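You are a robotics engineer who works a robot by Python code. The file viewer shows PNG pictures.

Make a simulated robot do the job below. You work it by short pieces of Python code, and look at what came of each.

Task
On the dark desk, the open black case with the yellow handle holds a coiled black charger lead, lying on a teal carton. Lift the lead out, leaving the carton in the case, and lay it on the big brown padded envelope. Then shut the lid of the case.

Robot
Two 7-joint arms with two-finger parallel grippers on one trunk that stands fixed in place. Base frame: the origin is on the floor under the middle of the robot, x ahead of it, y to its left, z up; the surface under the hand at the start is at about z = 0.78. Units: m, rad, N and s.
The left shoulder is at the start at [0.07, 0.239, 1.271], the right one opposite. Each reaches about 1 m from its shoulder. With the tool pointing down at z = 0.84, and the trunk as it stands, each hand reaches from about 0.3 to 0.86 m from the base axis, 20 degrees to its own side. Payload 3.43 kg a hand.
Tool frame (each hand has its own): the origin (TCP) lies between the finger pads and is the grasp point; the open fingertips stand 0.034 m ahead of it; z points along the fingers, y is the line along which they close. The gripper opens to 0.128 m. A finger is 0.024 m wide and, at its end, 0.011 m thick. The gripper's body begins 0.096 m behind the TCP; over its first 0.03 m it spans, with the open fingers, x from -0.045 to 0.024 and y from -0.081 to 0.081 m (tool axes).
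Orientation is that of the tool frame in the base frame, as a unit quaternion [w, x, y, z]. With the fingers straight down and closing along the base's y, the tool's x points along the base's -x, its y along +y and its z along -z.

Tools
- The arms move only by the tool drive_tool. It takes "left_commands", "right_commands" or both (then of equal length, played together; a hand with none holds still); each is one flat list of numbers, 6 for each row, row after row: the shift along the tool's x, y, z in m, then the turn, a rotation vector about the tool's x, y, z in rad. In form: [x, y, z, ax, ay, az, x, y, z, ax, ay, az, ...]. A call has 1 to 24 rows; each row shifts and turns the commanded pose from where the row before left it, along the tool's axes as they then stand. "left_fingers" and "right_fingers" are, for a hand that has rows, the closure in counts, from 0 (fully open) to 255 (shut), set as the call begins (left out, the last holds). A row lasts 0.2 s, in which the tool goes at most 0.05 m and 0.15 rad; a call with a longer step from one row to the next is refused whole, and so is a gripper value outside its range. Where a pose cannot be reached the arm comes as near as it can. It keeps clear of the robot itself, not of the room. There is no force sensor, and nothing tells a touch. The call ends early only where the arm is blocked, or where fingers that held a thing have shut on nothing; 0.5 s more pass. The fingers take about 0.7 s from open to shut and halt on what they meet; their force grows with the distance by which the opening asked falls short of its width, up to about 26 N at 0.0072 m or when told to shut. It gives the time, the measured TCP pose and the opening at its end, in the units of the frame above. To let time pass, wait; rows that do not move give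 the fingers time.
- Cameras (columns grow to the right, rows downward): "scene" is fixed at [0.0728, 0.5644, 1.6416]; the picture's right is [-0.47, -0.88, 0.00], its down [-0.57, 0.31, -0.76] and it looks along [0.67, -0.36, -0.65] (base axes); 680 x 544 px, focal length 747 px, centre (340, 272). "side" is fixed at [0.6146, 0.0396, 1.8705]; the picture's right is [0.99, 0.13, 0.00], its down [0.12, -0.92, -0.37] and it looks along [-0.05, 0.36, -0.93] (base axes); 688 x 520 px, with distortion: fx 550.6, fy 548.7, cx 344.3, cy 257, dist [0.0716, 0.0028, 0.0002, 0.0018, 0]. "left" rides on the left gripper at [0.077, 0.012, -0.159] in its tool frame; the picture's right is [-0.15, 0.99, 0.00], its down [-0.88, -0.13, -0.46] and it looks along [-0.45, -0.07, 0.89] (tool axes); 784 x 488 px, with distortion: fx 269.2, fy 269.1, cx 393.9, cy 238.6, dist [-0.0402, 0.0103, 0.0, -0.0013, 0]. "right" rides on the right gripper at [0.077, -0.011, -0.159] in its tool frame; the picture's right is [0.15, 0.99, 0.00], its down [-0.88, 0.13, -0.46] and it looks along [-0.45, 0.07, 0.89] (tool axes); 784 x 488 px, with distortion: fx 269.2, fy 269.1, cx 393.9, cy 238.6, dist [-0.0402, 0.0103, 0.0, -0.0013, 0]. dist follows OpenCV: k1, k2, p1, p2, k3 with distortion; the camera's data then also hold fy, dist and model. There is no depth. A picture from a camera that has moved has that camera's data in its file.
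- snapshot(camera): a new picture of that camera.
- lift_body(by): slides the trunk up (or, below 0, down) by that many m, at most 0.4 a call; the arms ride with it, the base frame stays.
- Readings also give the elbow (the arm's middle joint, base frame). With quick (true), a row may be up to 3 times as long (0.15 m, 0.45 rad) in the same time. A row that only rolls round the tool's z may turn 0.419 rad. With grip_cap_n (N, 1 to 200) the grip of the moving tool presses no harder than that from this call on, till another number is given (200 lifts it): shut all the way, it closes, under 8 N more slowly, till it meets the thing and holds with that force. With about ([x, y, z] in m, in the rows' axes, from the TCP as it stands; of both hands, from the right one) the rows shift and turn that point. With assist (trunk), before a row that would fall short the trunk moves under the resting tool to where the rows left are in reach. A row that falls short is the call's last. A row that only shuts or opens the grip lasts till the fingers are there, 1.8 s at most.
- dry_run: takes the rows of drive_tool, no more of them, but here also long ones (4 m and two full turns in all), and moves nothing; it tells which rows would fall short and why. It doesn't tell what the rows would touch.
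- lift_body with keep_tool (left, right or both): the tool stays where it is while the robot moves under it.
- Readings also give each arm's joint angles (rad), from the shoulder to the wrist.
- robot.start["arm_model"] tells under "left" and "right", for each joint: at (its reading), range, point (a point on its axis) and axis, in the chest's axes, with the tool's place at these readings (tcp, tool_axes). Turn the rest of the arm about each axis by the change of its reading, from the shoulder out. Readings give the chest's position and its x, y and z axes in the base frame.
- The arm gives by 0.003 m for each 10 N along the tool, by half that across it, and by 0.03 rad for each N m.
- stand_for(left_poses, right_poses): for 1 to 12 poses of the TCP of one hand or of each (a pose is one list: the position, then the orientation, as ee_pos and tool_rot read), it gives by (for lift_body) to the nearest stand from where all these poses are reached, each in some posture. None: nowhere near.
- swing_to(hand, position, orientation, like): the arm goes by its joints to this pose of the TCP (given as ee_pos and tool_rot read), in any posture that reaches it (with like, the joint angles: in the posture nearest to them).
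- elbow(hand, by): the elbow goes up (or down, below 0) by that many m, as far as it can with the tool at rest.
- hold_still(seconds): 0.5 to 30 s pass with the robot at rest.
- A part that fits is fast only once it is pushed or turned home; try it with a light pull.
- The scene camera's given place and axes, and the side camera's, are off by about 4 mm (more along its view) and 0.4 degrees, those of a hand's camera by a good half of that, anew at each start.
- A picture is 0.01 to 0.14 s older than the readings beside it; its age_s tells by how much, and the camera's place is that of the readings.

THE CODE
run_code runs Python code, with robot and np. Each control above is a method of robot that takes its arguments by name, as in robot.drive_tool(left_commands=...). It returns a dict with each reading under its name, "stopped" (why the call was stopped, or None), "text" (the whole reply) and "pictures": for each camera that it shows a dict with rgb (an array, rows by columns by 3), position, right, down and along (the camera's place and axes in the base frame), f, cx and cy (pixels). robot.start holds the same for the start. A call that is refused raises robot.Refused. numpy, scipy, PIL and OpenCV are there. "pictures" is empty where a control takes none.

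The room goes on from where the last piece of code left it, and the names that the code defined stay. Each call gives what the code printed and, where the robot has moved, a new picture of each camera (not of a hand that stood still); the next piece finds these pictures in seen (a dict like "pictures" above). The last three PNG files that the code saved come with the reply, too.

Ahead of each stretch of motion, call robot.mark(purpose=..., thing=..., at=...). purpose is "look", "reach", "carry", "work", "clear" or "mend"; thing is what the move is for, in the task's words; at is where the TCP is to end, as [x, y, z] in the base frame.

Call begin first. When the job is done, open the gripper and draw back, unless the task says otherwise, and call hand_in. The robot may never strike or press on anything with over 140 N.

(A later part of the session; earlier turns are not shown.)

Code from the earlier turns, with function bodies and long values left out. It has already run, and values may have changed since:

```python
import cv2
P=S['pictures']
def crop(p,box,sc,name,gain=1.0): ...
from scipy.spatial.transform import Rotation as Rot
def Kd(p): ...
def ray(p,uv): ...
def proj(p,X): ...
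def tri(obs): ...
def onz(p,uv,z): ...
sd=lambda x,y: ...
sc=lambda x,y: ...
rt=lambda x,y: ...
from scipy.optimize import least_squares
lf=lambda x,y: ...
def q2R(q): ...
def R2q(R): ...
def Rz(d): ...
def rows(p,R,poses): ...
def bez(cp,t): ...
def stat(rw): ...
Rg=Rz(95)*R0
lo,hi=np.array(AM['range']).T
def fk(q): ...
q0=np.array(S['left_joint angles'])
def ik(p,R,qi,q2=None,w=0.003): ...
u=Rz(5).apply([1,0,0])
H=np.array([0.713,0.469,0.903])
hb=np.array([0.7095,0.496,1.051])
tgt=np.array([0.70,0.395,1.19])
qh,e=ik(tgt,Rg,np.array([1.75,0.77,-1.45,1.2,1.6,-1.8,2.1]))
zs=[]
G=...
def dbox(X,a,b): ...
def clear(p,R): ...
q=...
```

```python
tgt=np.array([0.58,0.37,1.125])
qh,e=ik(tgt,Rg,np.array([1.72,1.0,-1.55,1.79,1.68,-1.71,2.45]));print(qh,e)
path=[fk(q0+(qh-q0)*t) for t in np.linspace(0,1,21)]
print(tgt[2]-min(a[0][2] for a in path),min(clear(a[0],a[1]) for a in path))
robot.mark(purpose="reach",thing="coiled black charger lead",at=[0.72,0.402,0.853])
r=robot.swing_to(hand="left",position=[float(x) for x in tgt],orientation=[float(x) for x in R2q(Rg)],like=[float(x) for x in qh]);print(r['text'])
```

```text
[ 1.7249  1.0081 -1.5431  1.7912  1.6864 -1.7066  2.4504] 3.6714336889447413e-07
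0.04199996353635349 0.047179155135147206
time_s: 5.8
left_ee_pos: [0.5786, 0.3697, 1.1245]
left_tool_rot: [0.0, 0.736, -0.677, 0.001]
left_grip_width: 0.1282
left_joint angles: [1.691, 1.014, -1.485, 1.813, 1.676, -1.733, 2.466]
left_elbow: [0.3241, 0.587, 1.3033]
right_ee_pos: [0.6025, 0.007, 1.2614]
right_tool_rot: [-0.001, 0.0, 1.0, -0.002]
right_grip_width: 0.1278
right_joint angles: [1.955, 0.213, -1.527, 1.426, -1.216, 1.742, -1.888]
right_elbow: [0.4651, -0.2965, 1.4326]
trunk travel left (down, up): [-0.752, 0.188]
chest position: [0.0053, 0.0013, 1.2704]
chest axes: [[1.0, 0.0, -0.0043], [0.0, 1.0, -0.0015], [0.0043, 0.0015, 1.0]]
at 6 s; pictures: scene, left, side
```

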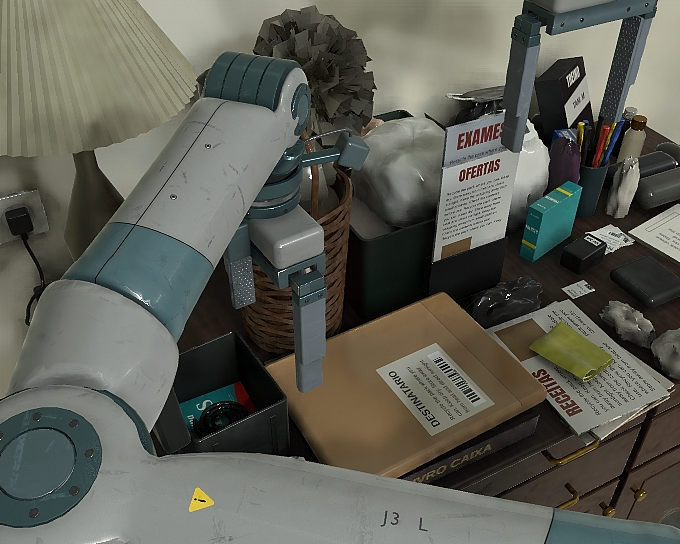

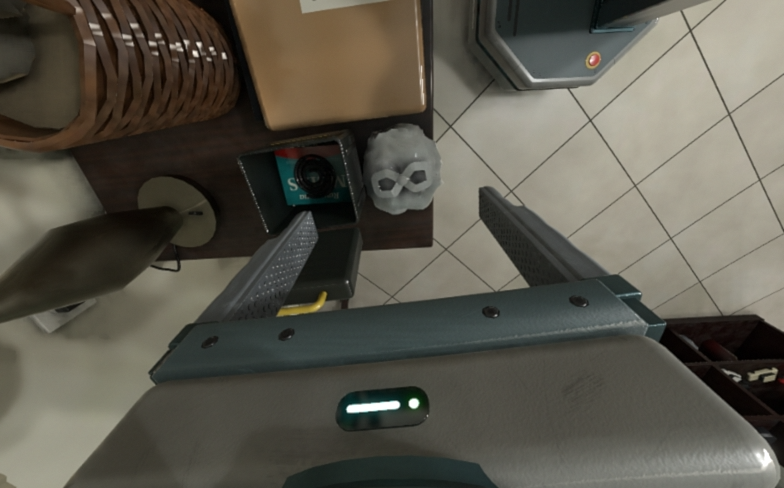

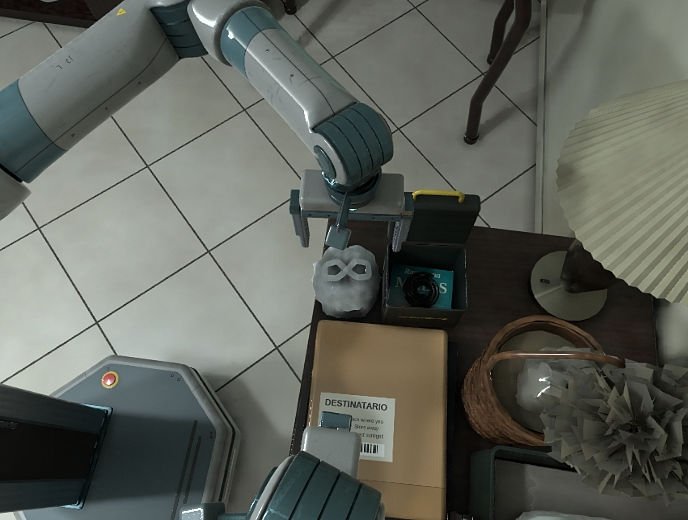

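```python
P1=dict(seen)
def cur(r): return np.array(r['left_ee_pos']),q2R(r['left_tool_rot'])
p,R=cur(r)
hov=np.array([0.719,0.402,0.96])
N=8
poses=[(bez([p,[0.719,0.402,1.10],hov],i/N),Rg) for i in range(1,N+1)]
rw=rows(p,R,poses);stat(rw)
d=robot.dry_run(left_commands=rows(p,R,poses+[(hov-[0,0,.04*k],Rg) for k in (1,2,3)]));print(d['text'])
if 'would fall short' not in d['text']:
    r=robot.drive_tool(left_commands=rw,left_fingers=76);print(r['text'])
```

```text
8 rows, max 0.03468444700810179 0.004298314380540171
every row is in reach
time_s: 8.0
left_ee_pos: [0.7195, 0.4019, 0.9593]
left_tool_rot: [0.001, 0.739, -0.673, 0.001]
left_grip_width: 0.0902
left_joint angles: [1.456, 0.773, -1.566, 1.216, 1.518, -1.47, 2.108]
left_elbow: [0.3973, 0.5173, 1.2344]
right_ee_pos: [0.6017, 0.0074, 1.2621]
right_tool_rot: [-0.001, 0.0, 1.0, -0.002]
right_grip_width: 0.1278
right_joint angles: [1.955, 0.213, -1.527, 1.429, -1.215, 1.742, -1.887]
right_elbow: [0.4651, -0.2965, 1.4326]
left joints allow a turn about the tool's z of: [5.061, -0.873]
trunk travel left (down, up): [-0.752, 0.188]
chest position: [0.0058, 0.0012, 1.2708]
chest axes: [[1.0, 0.0, -0.0047], [0.0, 1.0, -0.0013], [0.0047, 0.0013, 1.0]]
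at 8 s; pictures: scene, left, side
```

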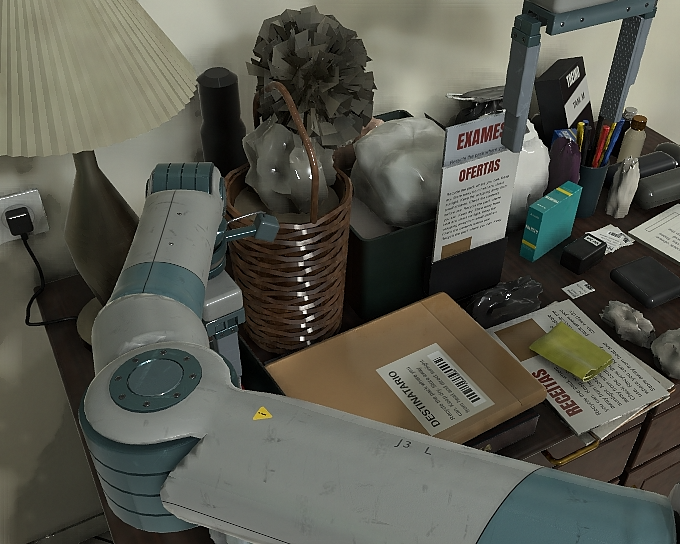

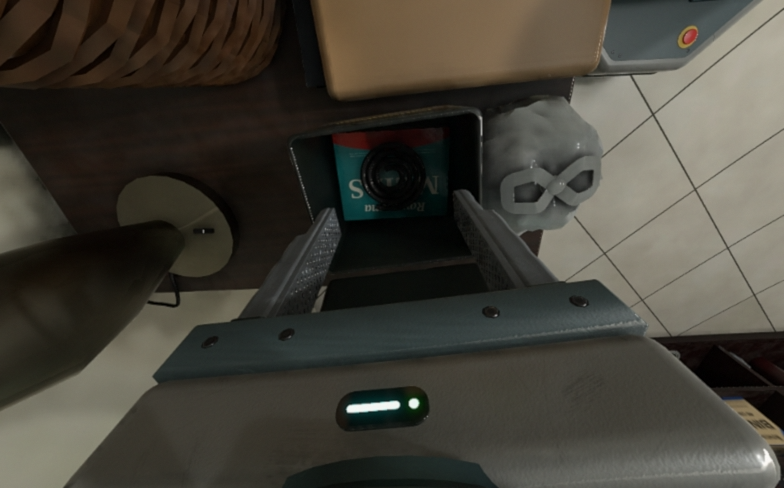

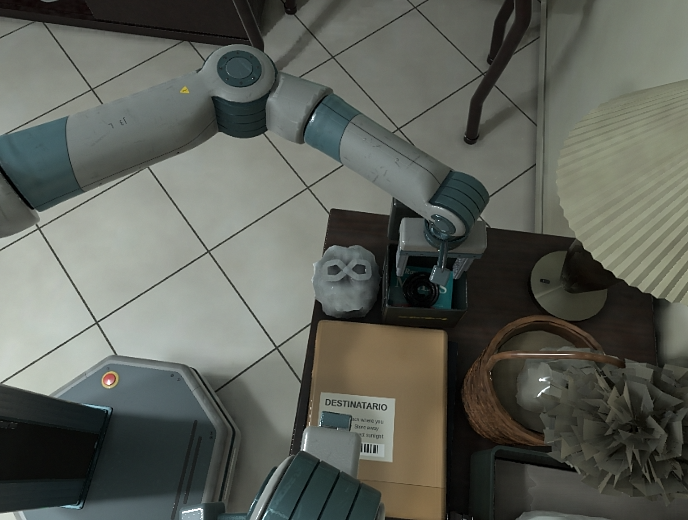

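```python
P2=dict(seen)
crop(P2['left'],(280,90,500,290),5,'a.png',2.0)
crop(P1['left'],(230,120,370,250),8,'b.png',2.0)
crop(P1['scene'],(160,320,300,460),8,'c.png',2.0)
```

```text
at 8 s; pictures: a.png, b.png, c.png
```

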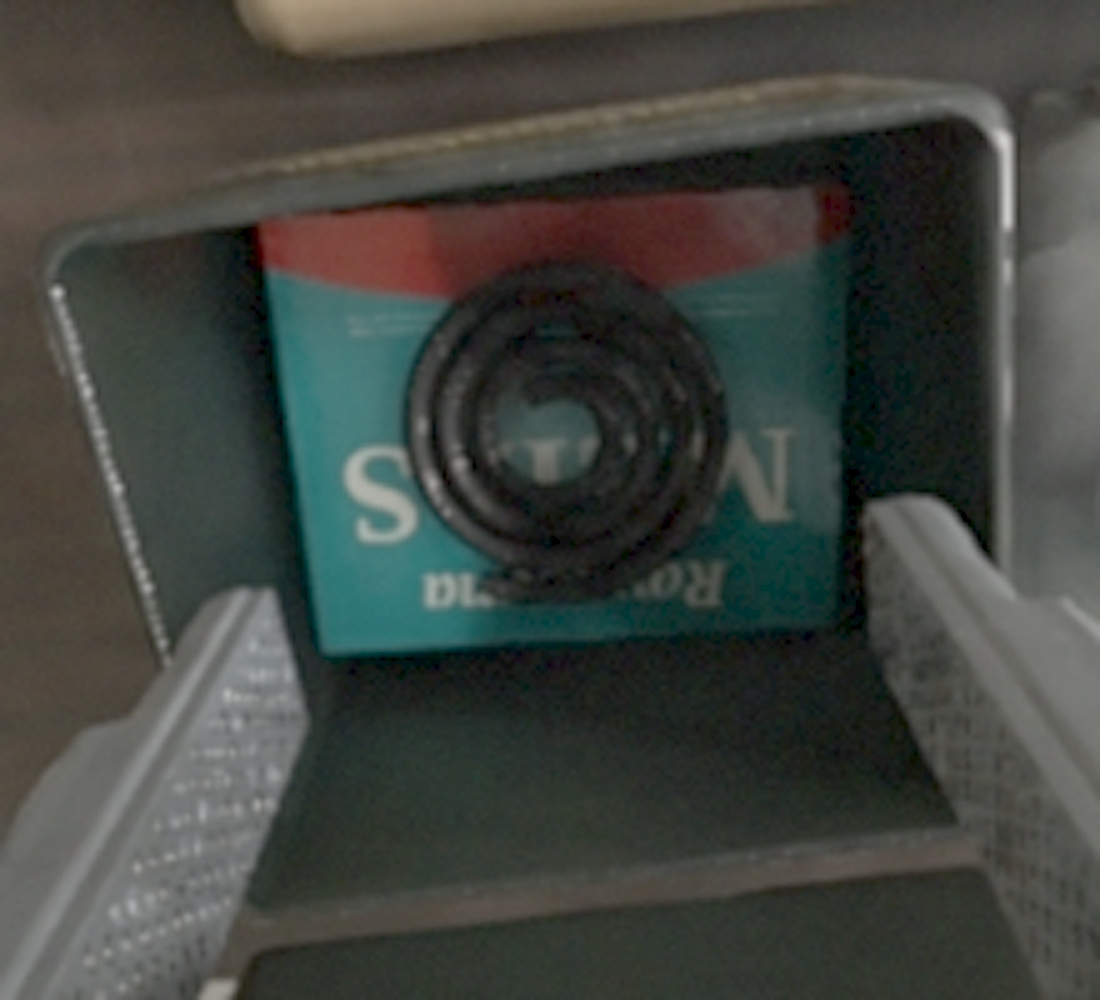

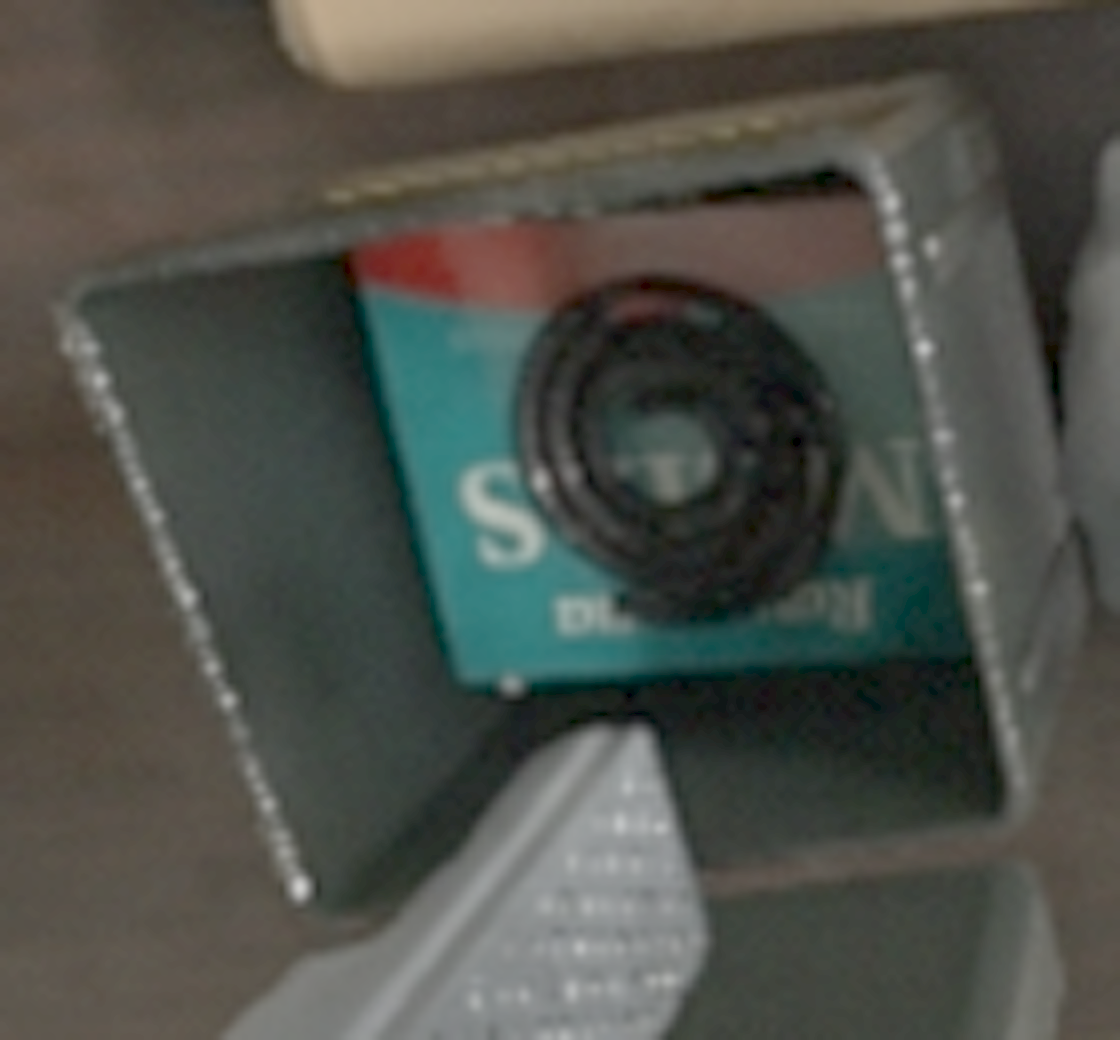

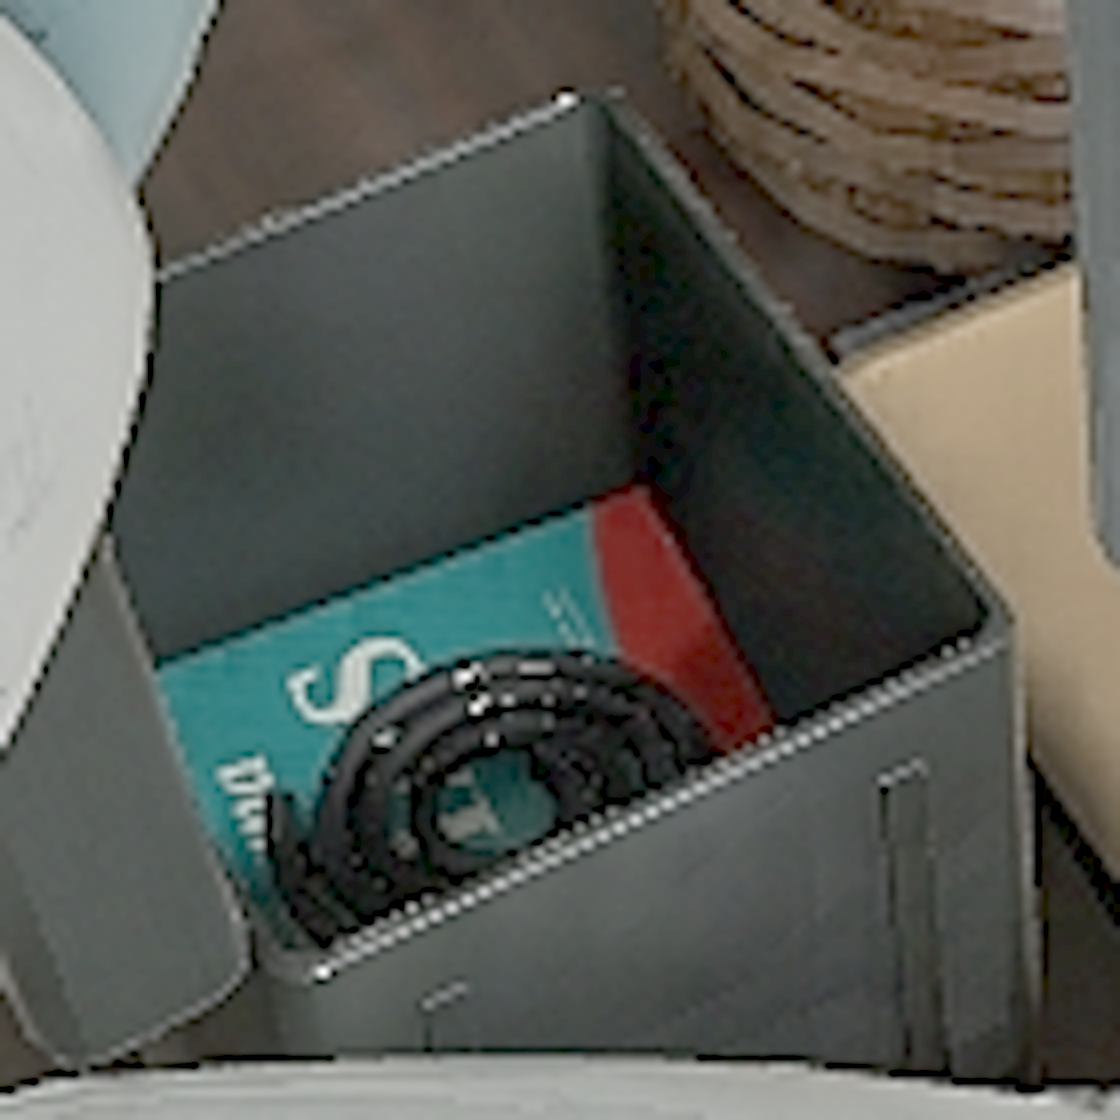

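```python
def mk(p,name,x0,y0,s): return lambda x,y:(name,p,(x0+(x+.5)/s-.5,y0+(y+.5)/s-.5))
SD=mk(P['side'],'side',300,170,5);SC=mk(P['scene'],'scene',80,280,4);RT=mk(P['right'],'right',500,110,5);L0=mk(P['left'],'left',290,170,7)
L1=mk(P1['left'],'left',230,120,8);L2=mk(P2['left'],'left',280,90,5);SC1=mk(P1['scene'],'scene',160,320,8)
F={
'S':[SD(715,592),SC1(356,680),RT(220,615),L0(462,762),L1(502,516),L2(380,496)],
'c_far_left':[SD(768,505),RT(277,660),L1(458,686),L2(324,657)],
'c_far_right':[SC1(645,486),L0(318,825),L2(256,222)],
'c_red':[SC1(590,506),L0(345,820),L1(360,281),L2(267,268)],
'c_near_left':[SD(464,470),L2(838,624)],
'c_a':[SD(692,530),SC1(242,776),L1(572,616),L2(439,591)],
'rim_nr':[SD(432,682),SC1(1002,632),RT(250,435),L0(130,672),L1(868,152),L2(992,112)],
'rim_fr':[SD(832,699),SC1(598,92),L1(68,295),L2(55,250)],
'rim_nl':[SD(441,373),SC1(300,972),RT(533,457),L0(484,592),L1(1018,818)],
'rim_fl':[SD(824,385),RT(408,753),L1(318,912),L2(250,922)],
'lid_top_near':[SD(472,173),SC(340,392),RT(850,594),L0(503,832)],
'h_near_foot':[SD(567,150),SC(257,332),RT(843,682)],
'h_far_foot':[SD(803,158),RT(730,877)],
'h_near_bend':[SD(578,115),SC(236,278),RT(900,722)],
'h_far_bend':[SD(808,122),SC(137,117),RT(790,893)],
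}
def adj(p,c):
    q=dict(p);M=np.array([p['right'],p['down'],p['along']]).T
    M=Rot.from_matrix(M).as_matrix()
    q['position']=p['position']+M@c[:3];M2=M@Rot.from_rotvec(c[3:]).as_matrix()
    q['right'],q['down'],q['along']=M2.T;return q
names=['side','scene','left','right']
p2,R2=cur(r)
KN=[(L2(272,588),p2+R2.apply([.012,-.0451,.034])),(L2(868,503),p2+R2.apply([.012,.0451,.034])),(L2(308,715),p2+R2.apply([-.012,-.0451,.034]))]
for (n,pp,uv),X in KN: print(uv,proj(pp,X))
def BA(F,KN):
    keys=list(F);X0=np.array([tri([(p,uv) for n,p,uv in F[k]])[0] for k in keys])
    sig=np.array([[.003,.003,.005,.005,.005,.005]]*2+[[.002,.002,.003,.003,.003,.003]]*2)
    def f(x):
        C=x[:24].reshape(4,6);X=x[24:].reshape(-1,3);o=list((C/sig).ravel())
        for k,Xk in zip(keys,X):
            for n,p,uv in F[k]: o+=list((proj(adj(p,C[names.index(n)]),Xk)[0]-uv)/(0.4 if k[0] in 'Sce' else 0.9))
        for (n,p,uv),Xk in KN: o+=list((proj(adj(p,C[names.index(n)]),Xk)[0]-uv)/1.5)
        return o
    s=least_squares(f,np.r_[np.zeros(24),X0.ravel()],loss='soft_l1',x_scale=.003)
    sd_=np.sqrt(np.diag(np.linalg.inv(s.jac.T@s.jac)))[24:].reshape(-1,3)
    C=s.x[:24].reshape(4,6);print(C,s.cost)
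    X=dict(zip(keys,s.x[24:].reshape(-1,3)))
    for k,a,b in zip(keys,X0,sd_): print(k,a,X[k],b)
    return dict(zip(names,C)),X
C,X=BA(F,KN)
def oz(o,z): return onz(adj(o[1],C[o[0]]),o[2],z)
for z in (0.818,0.823,0.828):
    print(z,'L2',[oz(L2(*a),z)[:2] for a in [(405,425),(728,425),(565,258),(565,602)]])
    print(z,'L1',[oz(L1(*a),z)[:2] for a in [(514,420),(846,470)]],'SC',oz(SC1(480,650),z)[:2])
```

```text
(334.0, 207.2) [[332.6726 207.7921]]
(453.2, 190.2) [[451.3789 190.9103]]
(341.2, 232.6) [[340.1367 235.6433]]
[[-0.0002 -0.0005 -0.001  -0.0023  0.0006 -0.0018]
 [ 0.0005 -0.0002 -0.0007  0.0031 -0.0005 -0.0026]
 [-0.0001  0.0007 -0.0032  0.0009 -0.0002 -0.0019]
 [-0.0004  0.0016  0.0021 -0.002  -0.0006  0.0008]] 17.17475007819334
S [0.7628 0.4125 0.8152] [0.7645 0.4115 0.8163] [0.0008 0.0008 0.0029]
c_far_left [0.7819 0.452  0.8158] [0.7832 0.4509 0.8172] [0.0011 0.0015 0.004 ]
c_far_right [0.7831 0.35   0.8149] [0.7842 0.3497 0.816 ] [0.0011 0.001  0.0034]
c_red [0.7828 0.3602 0.8141] [0.7835 0.3595 0.8158] [0.0009 0.0008 0.0031]
c_near_left [0.6582 0.4492 0.8197] [0.6589 0.4457 0.8255] [0.0009 0.0023 0.0057]
c_a [0.7529 0.4375 0.8135] [0.7535 0.436  0.8162] [0.0007 0.0009 0.0029]
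rim_nr [0.6519 0.3343 0.9002] [0.653  0.3328 0.9023] [0.0008 0.0009 0.0027]
rim_fr [0.7954 0.3462 0.9014] [0.7962 0.3449 0.9037] [0.0014 0.001  0.0035]
rim_nl [0.6408 0.4561 0.9018] [0.6423 0.4547 0.9028] [0.001  0.001  0.0028]
rim_fl [0.7855 0.4715 0.8985] [0.7867 0.4706 0.9007] [0.0018 0.0031 0.0051]
lid_top_near [0.6402 0.4768 1.0286] [0.6423 0.4755 1.0283] [0.0011 0.001  0.0023]
h_near_foot [0.6706 0.4904 1.0304] [0.6723 0.4892 1.0309] [0.0013 0.0013 0.0025]
h_far_foot [0.7507 0.4963 1.0328] [0.7518 0.4931 1.035 ] [0.0017 0.0035 0.0044]
h_near_bend [0.6725 0.4923 1.0516] [0.6741 0.491  1.0518] [0.0013 0.0013 0.0024]
h_far_bend [0.7463 0.4993 1.0514] [0.7484 0.4979 1.0524] [0.0016 0.0014 0.0026]
0.818 L2 [array([0.757, 0.395]), array([0.684 , 0.3988]), array([0.7188, 0.3609]), array([0.7232, 0.4395])]
0.818 L1 [array([0.7558, 0.3903]), array([0.6848, 0.4058])] SC [0.7594 0.39  ]
0.823 L2 [array([0.7563, 0.3938]), array([0.6845, 0.3975]), array([0.7188, 0.3603]), array([0.7231, 0.4376])]
0.823 L1 [array([0.7538, 0.3892]), array([0.6836, 0.4046])] SC [0.7552 0.391 ]
0.828 L2 [array([0.7556, 0.3926]), array([0.685 , 0.3963]), array([0.7187, 0.3596]), array([0.723 , 0.4357])]
0.828 L1 [array([0.7519, 0.3882]), array([0.6824, 0.4034])] SC [0.7511 0.3921]
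at 8 s; pictures: none, as the robot has not moved
```

```python
p,R=cur(r)
g=np.array([0.720,0.398,0.853])
robot.mark(purpose="reach",thing="coiled black charger lead",at=[float(x) for x in g])
poses=[(p+(g-p)*t,Rg) for t in (.28,.56,.8,.94,1)]
r=robot.drive_tool(left_commands=rows(p,R,poses));print(r['text'])
P3=r['pictures'] or robot.snapshot(camera='left')['pictures']
crop(P3['left'],(280,130,510,310),5,'a.png',2.2)
```

```text
time_s: 9.4
left_ee_pos: [0.7188, 0.3985, 0.854]
left_tool_rot: [0.0, 0.736, -0.677, -0.001]
left_grip_width: 0.0902
left_joint angles: [1.307, 0.714, -1.583, 1.105, 1.47, -1.316, 2.061]
left_elbow: [0.4004, 0.4936, 1.1827]
right_ee_pos: [0.602, 0.0074, 1.262]
right_tool_rot: [-0.001, 0.0, 1.0, -0.002]
right_grip_width: 0.1278
right_joint angles: [1.953, 0.213, -1.527, 1.431, -1.216, 1.74, -1.885]
right_elbow: [0.4638, -0.3023, 1.4327]
left joints allow a turn about the tool's z of: [5.061, -0.873]
trunk travel left (down, up): [-0.752, 0.188]
chest position: [0.0062, 0.0011, 1.272]
chest axes: [[1.0, 0.0, -0.0049], [0.0, 1.0, -0.0013], [0.0049, 0.0013, 1.0]]
at 9 s; pictures: scene, left, side, a.png
```

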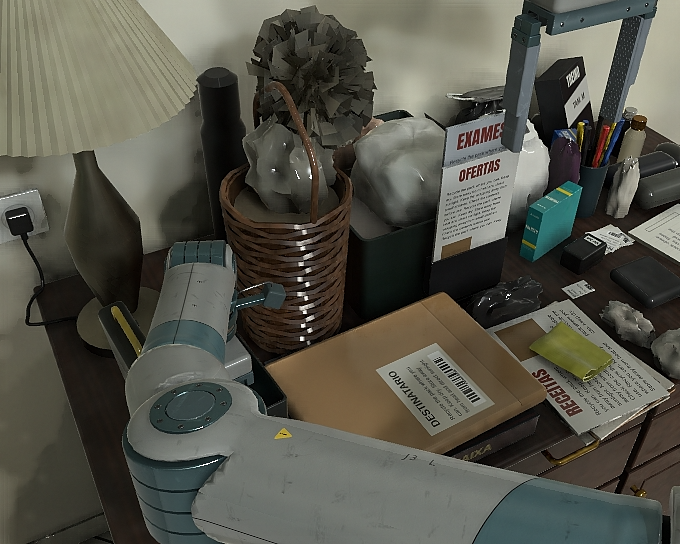

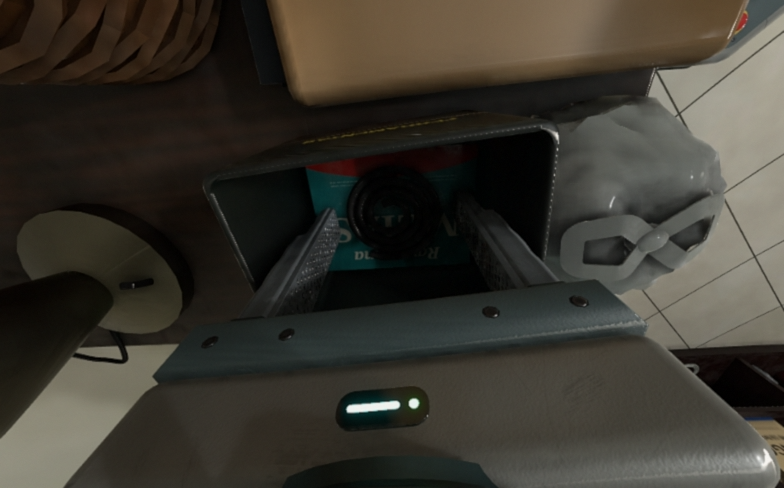

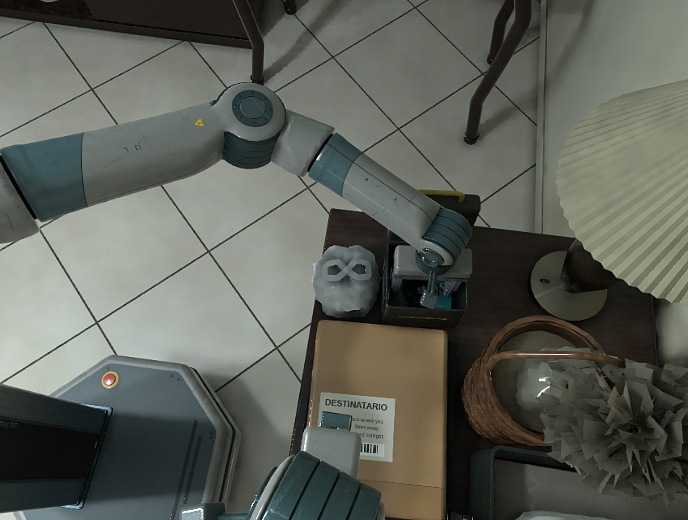

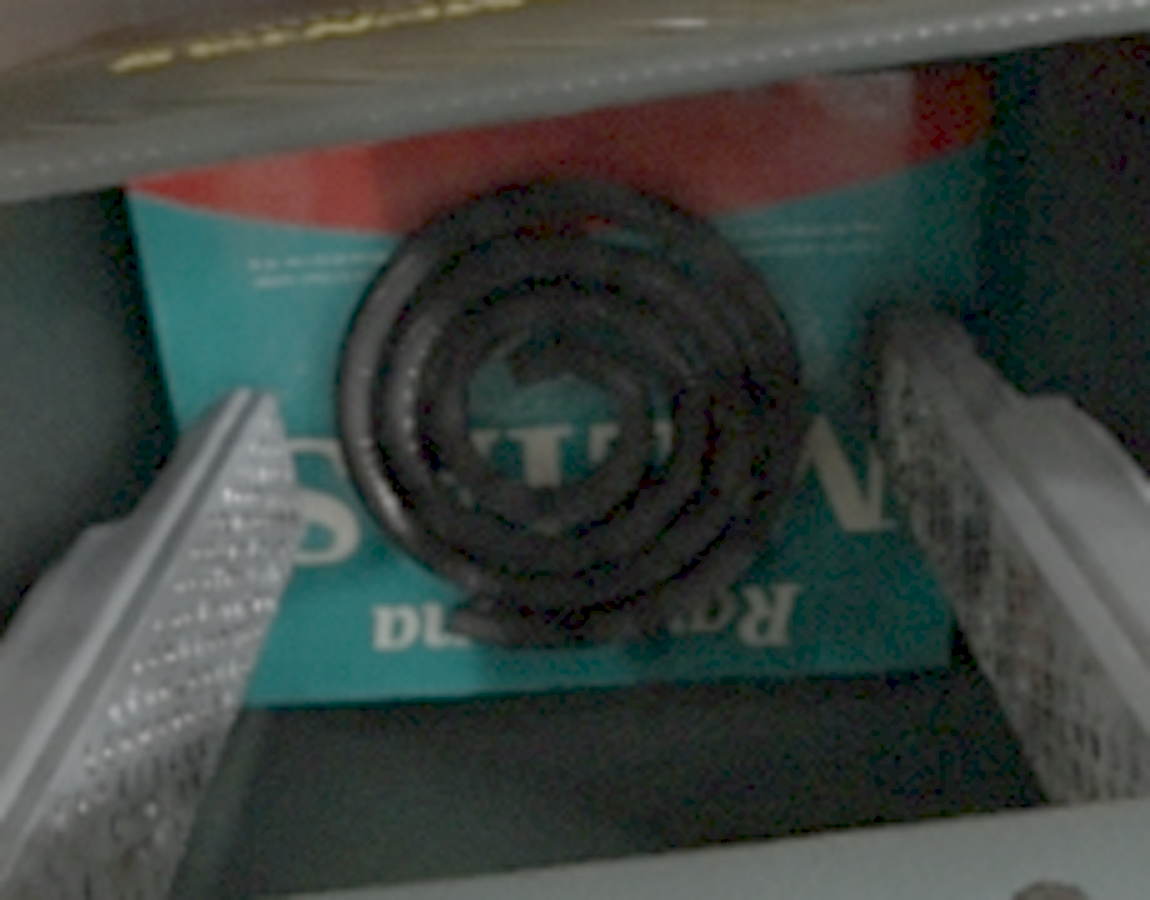

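```python
L3=mk(P3['left'],'left',280,130,5)
from scipy.ndimage import map_coordinates,gaussian_filter
def ortho(p,z,dx=0,dy=0):
    xs,ys=np.meshgrid(np.arange(.665,.79,.0006),np.arange(.422,.456,.0006))
    xs2,ys2=np.meshgrid(np.arange(.745,.79,.0006),np.arange(.362,.385,.0006))
    Xs=np.r_[xs.ravel(),xs2.ravel()]+dx;Ys=np.r_[ys.ravel(),ys2.ravel()]+dy
    m=~((Xs-dx>.76)&(Ys-dy>.42))&(Xs-dx>.675)
    uv=proj(adj(p,C['left']),np.c_[Xs,Ys,np.full(len(Xs),z)][m])
    v_=map_coordinates(gaussian_filter(p['rgb'].astype(float).mean(2),.6),[uv[:,1],uv[:,0]],order=3)
    return (v_-v_.mean())/v_.std()
for z in np.arange(.806,.826,.002):
    a=ortho(P3['left'],z)
    s=least_squares(lambda d:ortho(P2['left'],z,*(d*.001))-a,[0.1,0.1],diff_step=1e-2)
    print(round(z,3),s.x,round(s.cost,1))
for z in (.812,.816,.82):
    print(z,np.linalg.norm(oz(L2(424,590),z)-oz(L2(722,585),z)),np.linalg.norm(oz(L3(374,627),z)-oz(L3(793,615),z)),np.linalg.norm(oz(L2(267,268),z)-oz(L2(838,624),z)),np.linalg.norm(oz(L3(127,190),z)-oz(L3(950,665),z)))
print([oz(L3(*a),.824) for a in [(337,410),(803,400),(570,180),(570,650)]])
```

```text
0.806 [-0.6943 -4.5219] 723.3
0.808 [-0.5611 -4.0872] 690.8
0.81 [-0.4128 -3.6855] 658.5
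0.812 [-0.2595 -3.2771] 609.9
0.814 [-0.0966 -2.8363] 551.0
0.816 [ 0.0705 -2.4101] 491.9
0.818 [ 0.2359 -2.0062] 435.3
0.82 [ 0.3963 -1.6255] 383.0
0.822 [ 0.549  -1.2532] 337.7
0.824 [ 0.6972 -0.8597] 303.6
0.812 0.0726560591156416 0.07409241162339437 0.15712124077835557 0.16018696991678885
0.816 0.07171706753058223 0.0726495534182944 0.15509063899894762 0.15706752652399789
0.82 0.07077807594552264 0.07120669521319421 0.15306003721953973 0.15394808313120684
[array([0.7558, 0.3945, 0.824 ]), array([0.6843, 0.3971, 0.824 ]), array([0.718 , 0.3617, 0.824 ]), array([0.7227, 0.4397, 0.824 ])]
at 9 s; pictures: none, as the robot has not moved
```

```python
P3=dict(seen)
r=robot.drive_tool(left_commands=[0.]*6,left_fingers=255,grip_cap_n=12);print(r['text'])
crop(robot.snapshot(camera='left')['pictures']['left'],(280,130,510,310),5,'a.png',2.2)
```

```text
time_s: 11.6
left_ee_pos: [0.7188, 0.3984, 0.8537]
left_tool_rot: [0.001, 0.736, -0.677, -0.003]
left_grip_width: 0.0628
left_joint angles: [1.306, 0.712, -1.581, 1.1, 1.47, -1.319, 2.059]
left_elbow: [0.4023, 0.4965, 1.1831]
right_ee_pos: [0.6019, 0.0075, 1.2621]
right_tool_rot: [-0.001, 0.0, 1.0, -0.002]
right_grip_width: 0.1278
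right_joint angles: [1.953, 0.213, -1.527, 1.429, -1.216, 1.74, -1.887]
right_elbow: [0.4638, -0.3023, 1.4327]
left joints allow a turn about the tool's z of: [5.061, -0.873]
trunk travel left (down, up): [-0.752, 0.188]
chest position: [0.006, 0.0012, 1.272]
chest axes: [[1.0, 0.0, -0.0047], [0.0, 1.0, -0.0013], [0.0047, 0.0013, 1.0]]
at 12 s; pictures: scene, left, side, a.png
```

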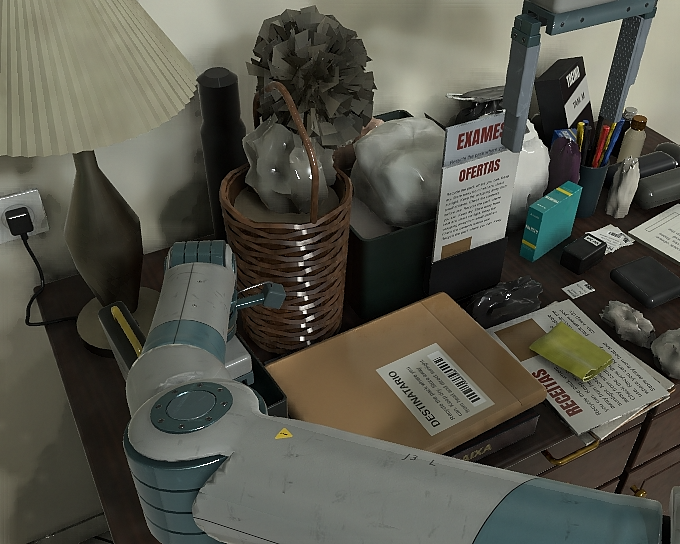

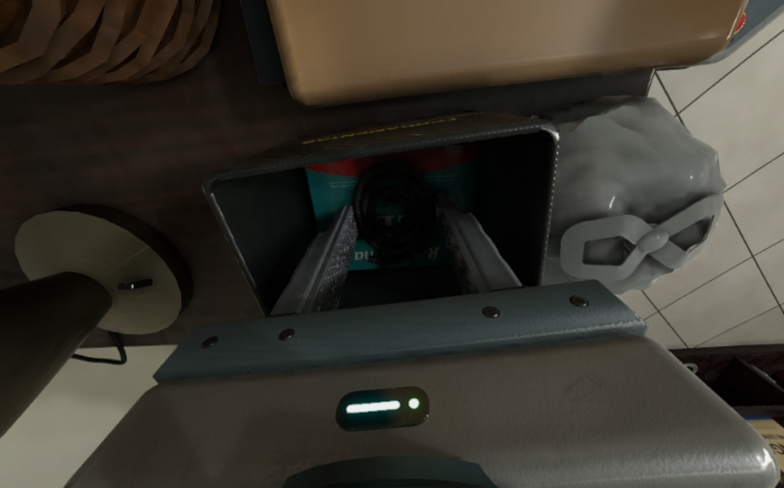

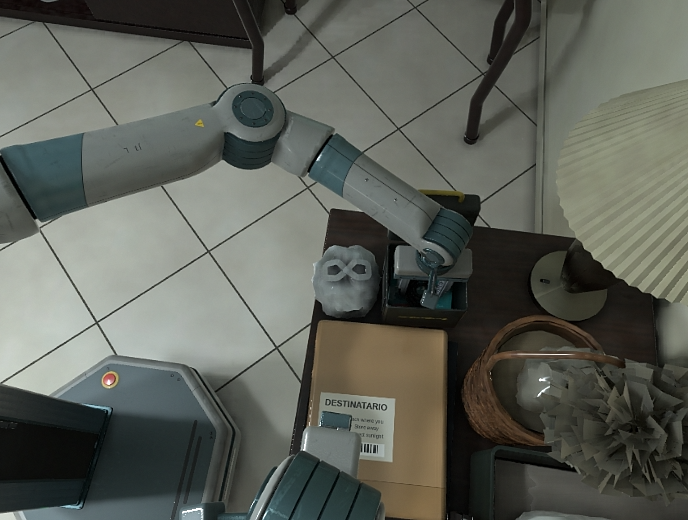

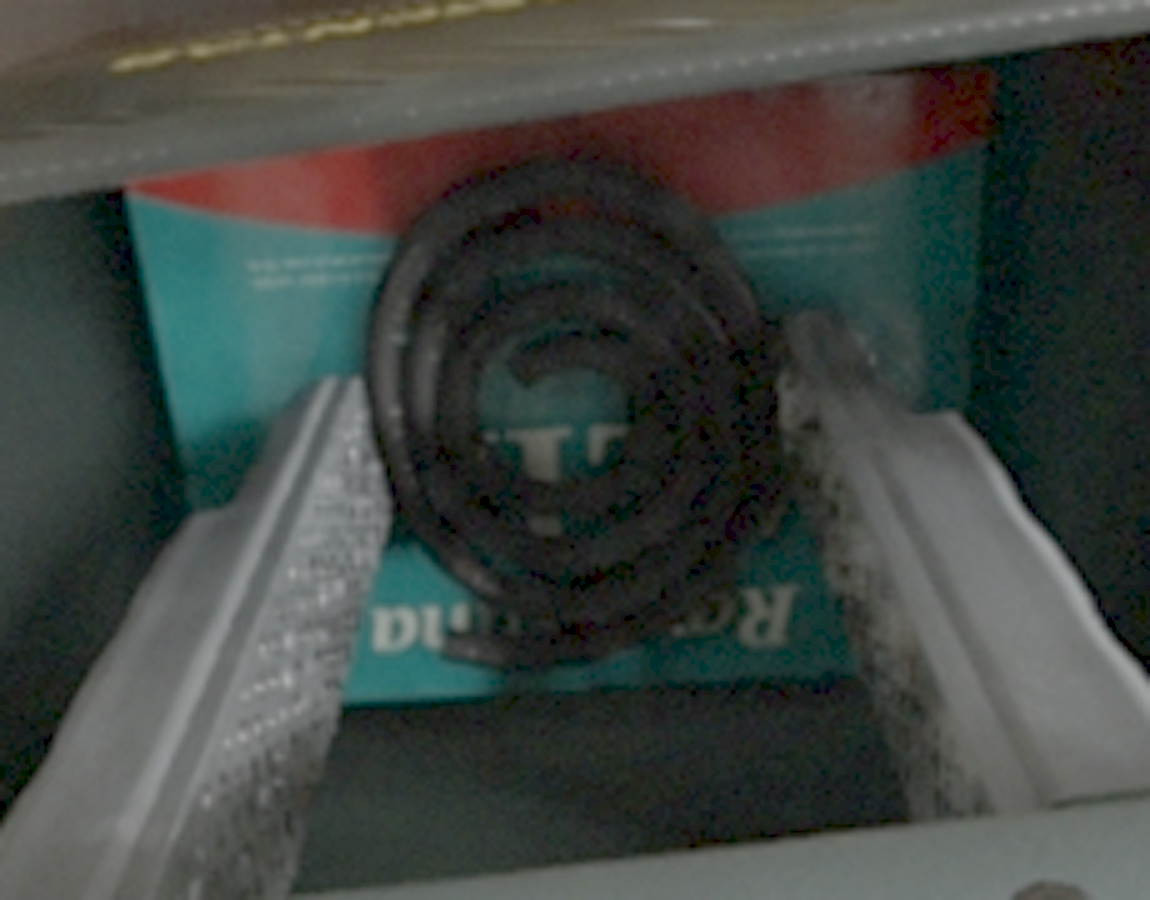

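```python
p,R=cur(r)
robot.mark(purpose="carry",thing="coiled black charger lead",at=[0.66,0.18,0.877])
top=np.array([0.719,0.395,0.985])
poses=[(p+(top-p)*t,R) for t in (.06,.18,.36,.58,.8,1)]
r=robot.drive_tool(left_commands=rows(p,R,poses));print(r['text'])
crop(robot.snapshot(camera='left')['pictures']['left'],(280,110,510,290),5,'a.png',2.2)
crop(robot.snapshot(camera='side')['pictures']['side'],(360,200,520,340),6,'b.png',2.0)
```

```text
time_s: 13.4
left_ee_pos: [0.72, 0.395, 0.9875]
left_tool_rot: [0.003, 0.737, -0.676, -0.003]
left_grip_width: 0.0625
left_joint angles: [1.496, 0.768, -1.555, 1.225, 1.531, -1.52, 2.115]
left_elbow: [0.3996, 0.5144, 1.2452]
right_ee_pos: [0.6021, 0.0075, 1.262]
right_tool_rot: [-0.001, 0.0, 1.0, -0.002]
right_grip_width: 0.1278
right_joint angles: [1.957, 0.211, -1.525, 1.424, -1.213, 1.744, -1.888]
right_elbow: [0.4627, -0.3004, 1.4312]
left joints allow a turn about the tool's z of: [5.061, -0.873]
trunk travel left (down, up): [-0.752, 0.188]
chest position: [0.0065, 0.0023, 1.2704]
chest axes: [[1.0, 0.0, -0.0048], [0.0, 1.0, -0.0013], [0.0048, 0.0013, 1.0]]
at 13 s; pictures: scene, left, side, a.png, b.png
```

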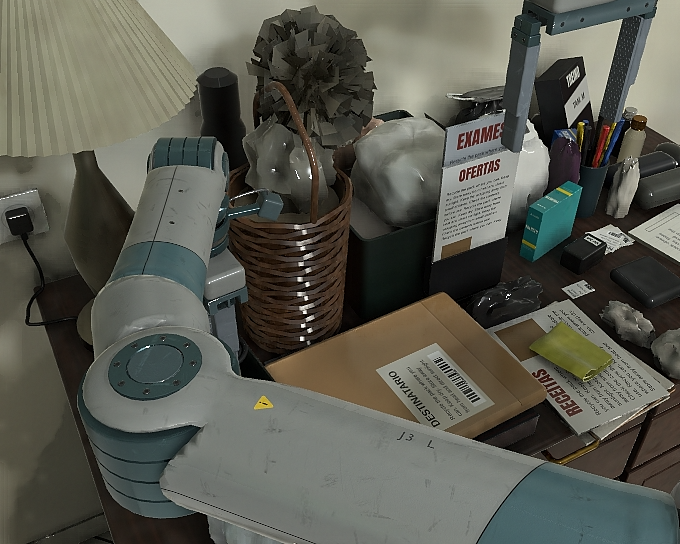

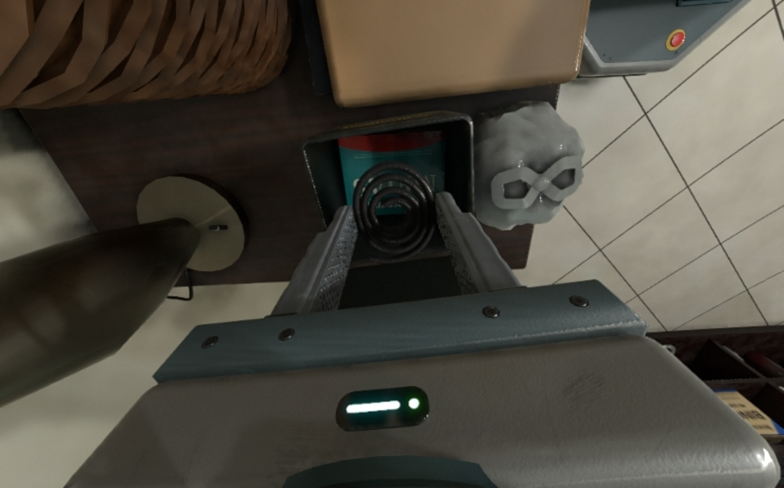

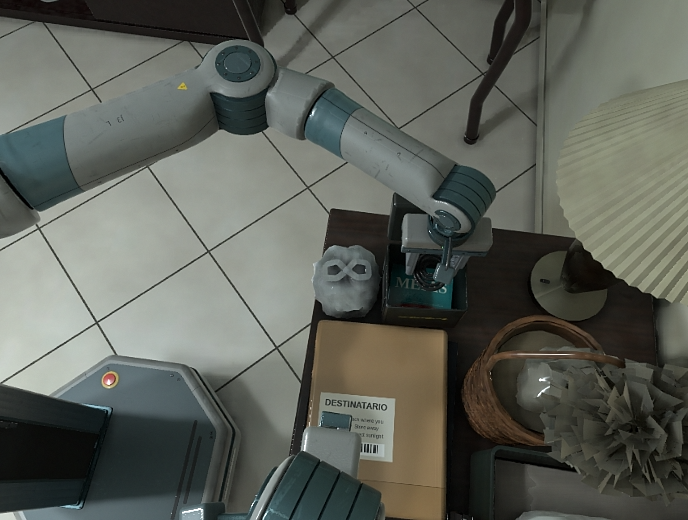

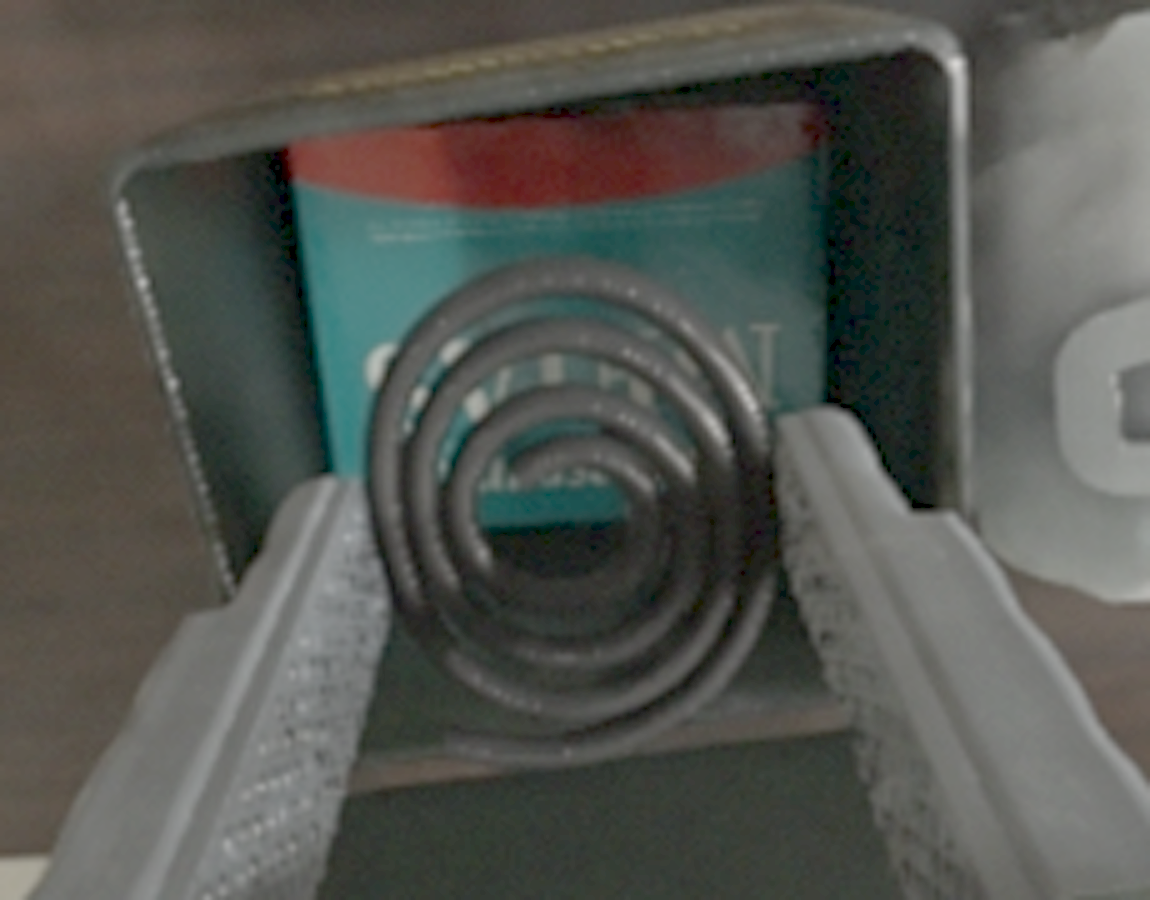

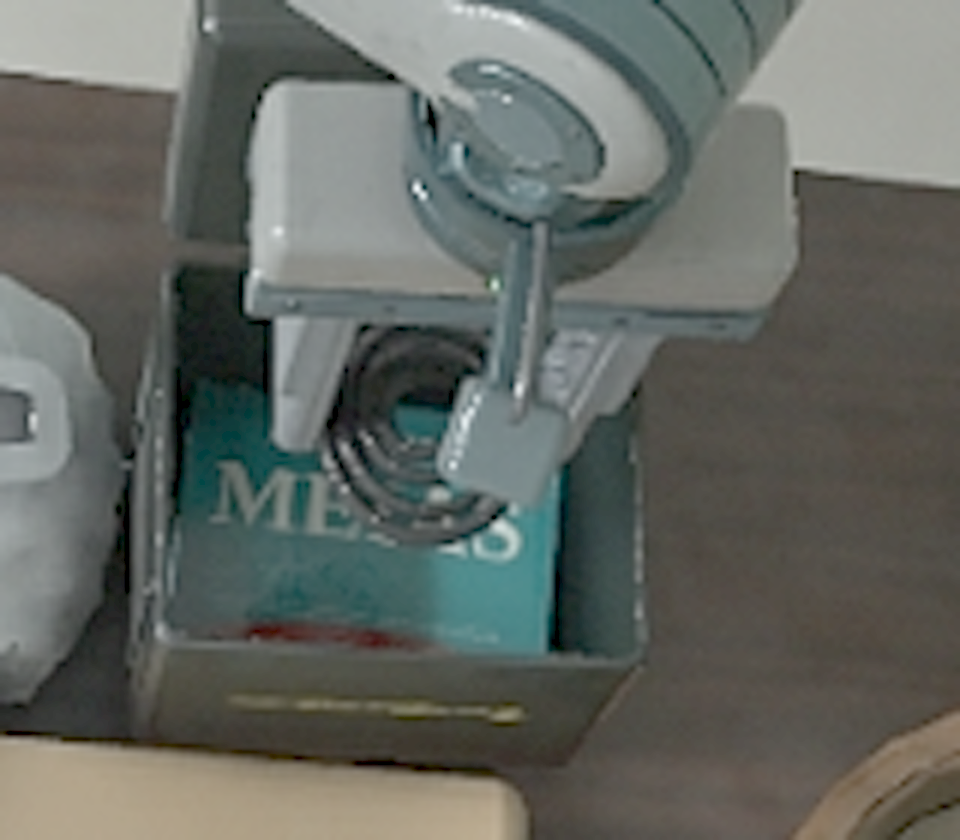

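```python
P4=dict(seen)
def cr(p,box,s,g=1.0):
    im=cv2.resize(p['rgb'][box[1]:box[3],box[0]:box[2]],None,fx=s,fy=s,interpolation=cv2.INTER_CUBIC)
    return (255*(im/255.)**(1/g)).astype(np.uint8)
def corner(name,p,Xg):
    uv=proj(adj(p,C[name]),Xg)[0]
    gr=p['rgb'][:,:,2].astype(np.float32)
    c=cv2.cornerSubPix(gr,np.array([[uv]],np.float32),(4,4),(-1,-1),(3,40,.01))[0,0]
    print(name,uv,c);return (name,p,tuple(float(x) for x in c))
A=[0.5521,0.1729,0.8402];B=[0.6873,0.1799,0.8386]
F['e1']=[corner(n,P[n],A) for n in ('side','scene','right')]
F['e2']=[corner(n,P[n],B) for n in ('side','scene','right')]+[corner('left',P1['left'],B)]
F['c_a'].append(L3(396,627));F['c_red'].append(L3(127,190));F['c_near_left'].append(L3(950,665))
C,X=BA(F,KN)
```

```text
side [319.736  391.4321] [320.6715 391.6536]
scene [430.1944 438.0405] [431.3843 435.7741]
right [479.1884 129.0307] [478.6926 129.6284]
side [393.7095 398.0451] [394.7146 398.1845]
scene [374.0582 372.5895] [375.1534 369.54  ]
right [465.2018 192.9542] [464.8355 193.5787]
left [305.0366  16.8207] [301.7444  12.8942]
[[-0.0003 -0.     -0.0044 -0.0015  0.0001 -0.0022]
 [ 0.0001  0.      0.0012  0.0049 -0.0005 -0.0034]
 [ 0.0001  0.0001 -0.0033 -0.0024 -0.0012 -0.0002]
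 [-0.0001  0.0023  0.0014 -0.0027 -0.0002  0.0001]] 23.21397817242191
S [0.7628 0.4125 0.8152] [0.7641 0.411  0.8192] [0.0008 0.0008 0.0025]
c_far_left [0.7819 0.452  0.8158] [0.7829 0.4506 0.8191] [0.001  0.0015 0.0038]
c_far_right [0.7831 0.35   0.8149] [0.7833 0.3496 0.8197] [0.001  0.0009 0.003 ]
c_red [0.7827 0.3605 0.8145] [0.7825 0.3597 0.8199] [0.0008 0.0008 0.0026]
c_near_left [0.658  0.4492 0.8193] [0.6586 0.4466 0.8244] [0.0007 0.0014 0.0029]
c_a [0.7526 0.4375 0.8142] [0.7525 0.4356 0.82  ] [0.0007 0.0009 0.0024]
rim_nr [0.6519 0.3343 0.9002] [0.6532 0.3329 0.9039] [0.0008 0.0009 0.0025]
rim_fr [0.7954 0.3462 0.9014] [0.7953 0.3447 0.9061] [0.0014 0.001  0.0032]
rim_nl [0.6408 0.4561 0.9018] [0.6421 0.4543 0.9053] [0.001  0.001  0.0026]
rim_fl [0.7855 0.4715 0.8985] [0.7864 0.4703 0.9023] [0.0018 0.003  0.0049]
lid_top_near [0.6402 0.4768 1.0286] [0.6421 0.4751 1.0302] [0.0011 0.001  0.0022]
h_near_foot [0.6706 0.4904 1.0304] [0.672  0.4887 1.0328] [0.0012 0.0012 0.0023]
h_far_foot [0.7507 0.4963 1.0328] [0.7516 0.493  1.0367] [0.0017 0.0034 0.0042]
h_near_bend [0.6725 0.4923 1.0516] [0.6738 0.4906 1.0536] [0.0013 0.0012 0.0022]
h_far_bend [0.7463 0.4993 1.0514] [0.748  0.4975 1.0543] [0.0016 0.0013 0.0024]
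e1 [0.551  0.1734 0.8404] [0.5536 0.1714 0.8458] [0.001  0.001  0.0029]
e2 [0.6867 0.1796 0.8412] [0.6883 0.1782 0.8463] [0.0009 0.0009 0.0029]
at 13 s; pictures: none, as the robot has not moved
```

```python
p,R=cur(r)
pl=np.array([0.658,0.178,0.881])
robot.mark(purpose="carry",thing="coiled black charger lead",at=[float(x) for x in pl])
ts=[.05,.13,.23,.33,.44,.55,.66,.77,.87,.95,1]
poses=[(bez([p,[0.69,0.29,0.995],[0.658,0.178,0.98],pl],t),Rg) for t in ts]
rw=rows(p,R,poses);stat(rw)
d=robot.dry_run(left_commands=rw);print(d['text'])
if 'would fall short' not in d['text']:
    r=robot.drive_tool(left_commands=rw);print(r['text'])
    crop(robot.snapshot(camera='left')['pictures']['left'],(280,110,510,290),5,'a.png',1.5)
    crop(robot.snapshot(camera='scene')['pictures']['scene'],(320,310,470,430),7,'b.png',1.5)
```

```text
11 rows, max 0.03240409518835518 0.008540900486194802
every row is in reach
time_s: 16.0
left_ee_pos: [0.6575, 0.18, 0.8802]
left_tool_rot: [-0.001, 0.737, -0.676, 0.0]
left_grip_width: 0.0625
left_joint angles: [1.353, 0.55, -1.63, 1.511, 1.386, -1.388, 2.642]
left_elbow: [0.4401, 0.4364, 1.188]
right_ee_pos: [0.6012, 0.0071, 1.2625]
right_tool_rot: [-0.001, 0.0, 1.0, -0.002]
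right_grip_width: 0.1278
right_joint angles: [1.957, 0.211, -1.527, 1.426, -1.215, 1.744, -1.887]
right_elbow: [0.4656, -0.2973, 1.4344]
left joints allow a turn about the tool's z of: [5.585, -0.349]
trunk travel left (down, up): [-0.752, 0.188]
chest position: [0.0044, 0.0004, 1.27]
chest axes: [[1.0, 0.0, -0.0041], [0.0, 1.0, -0.0007], [0.0041, 0.0007, 1.0]]
at 16 s; pictures: scene, left, side, a.png, b.png
```

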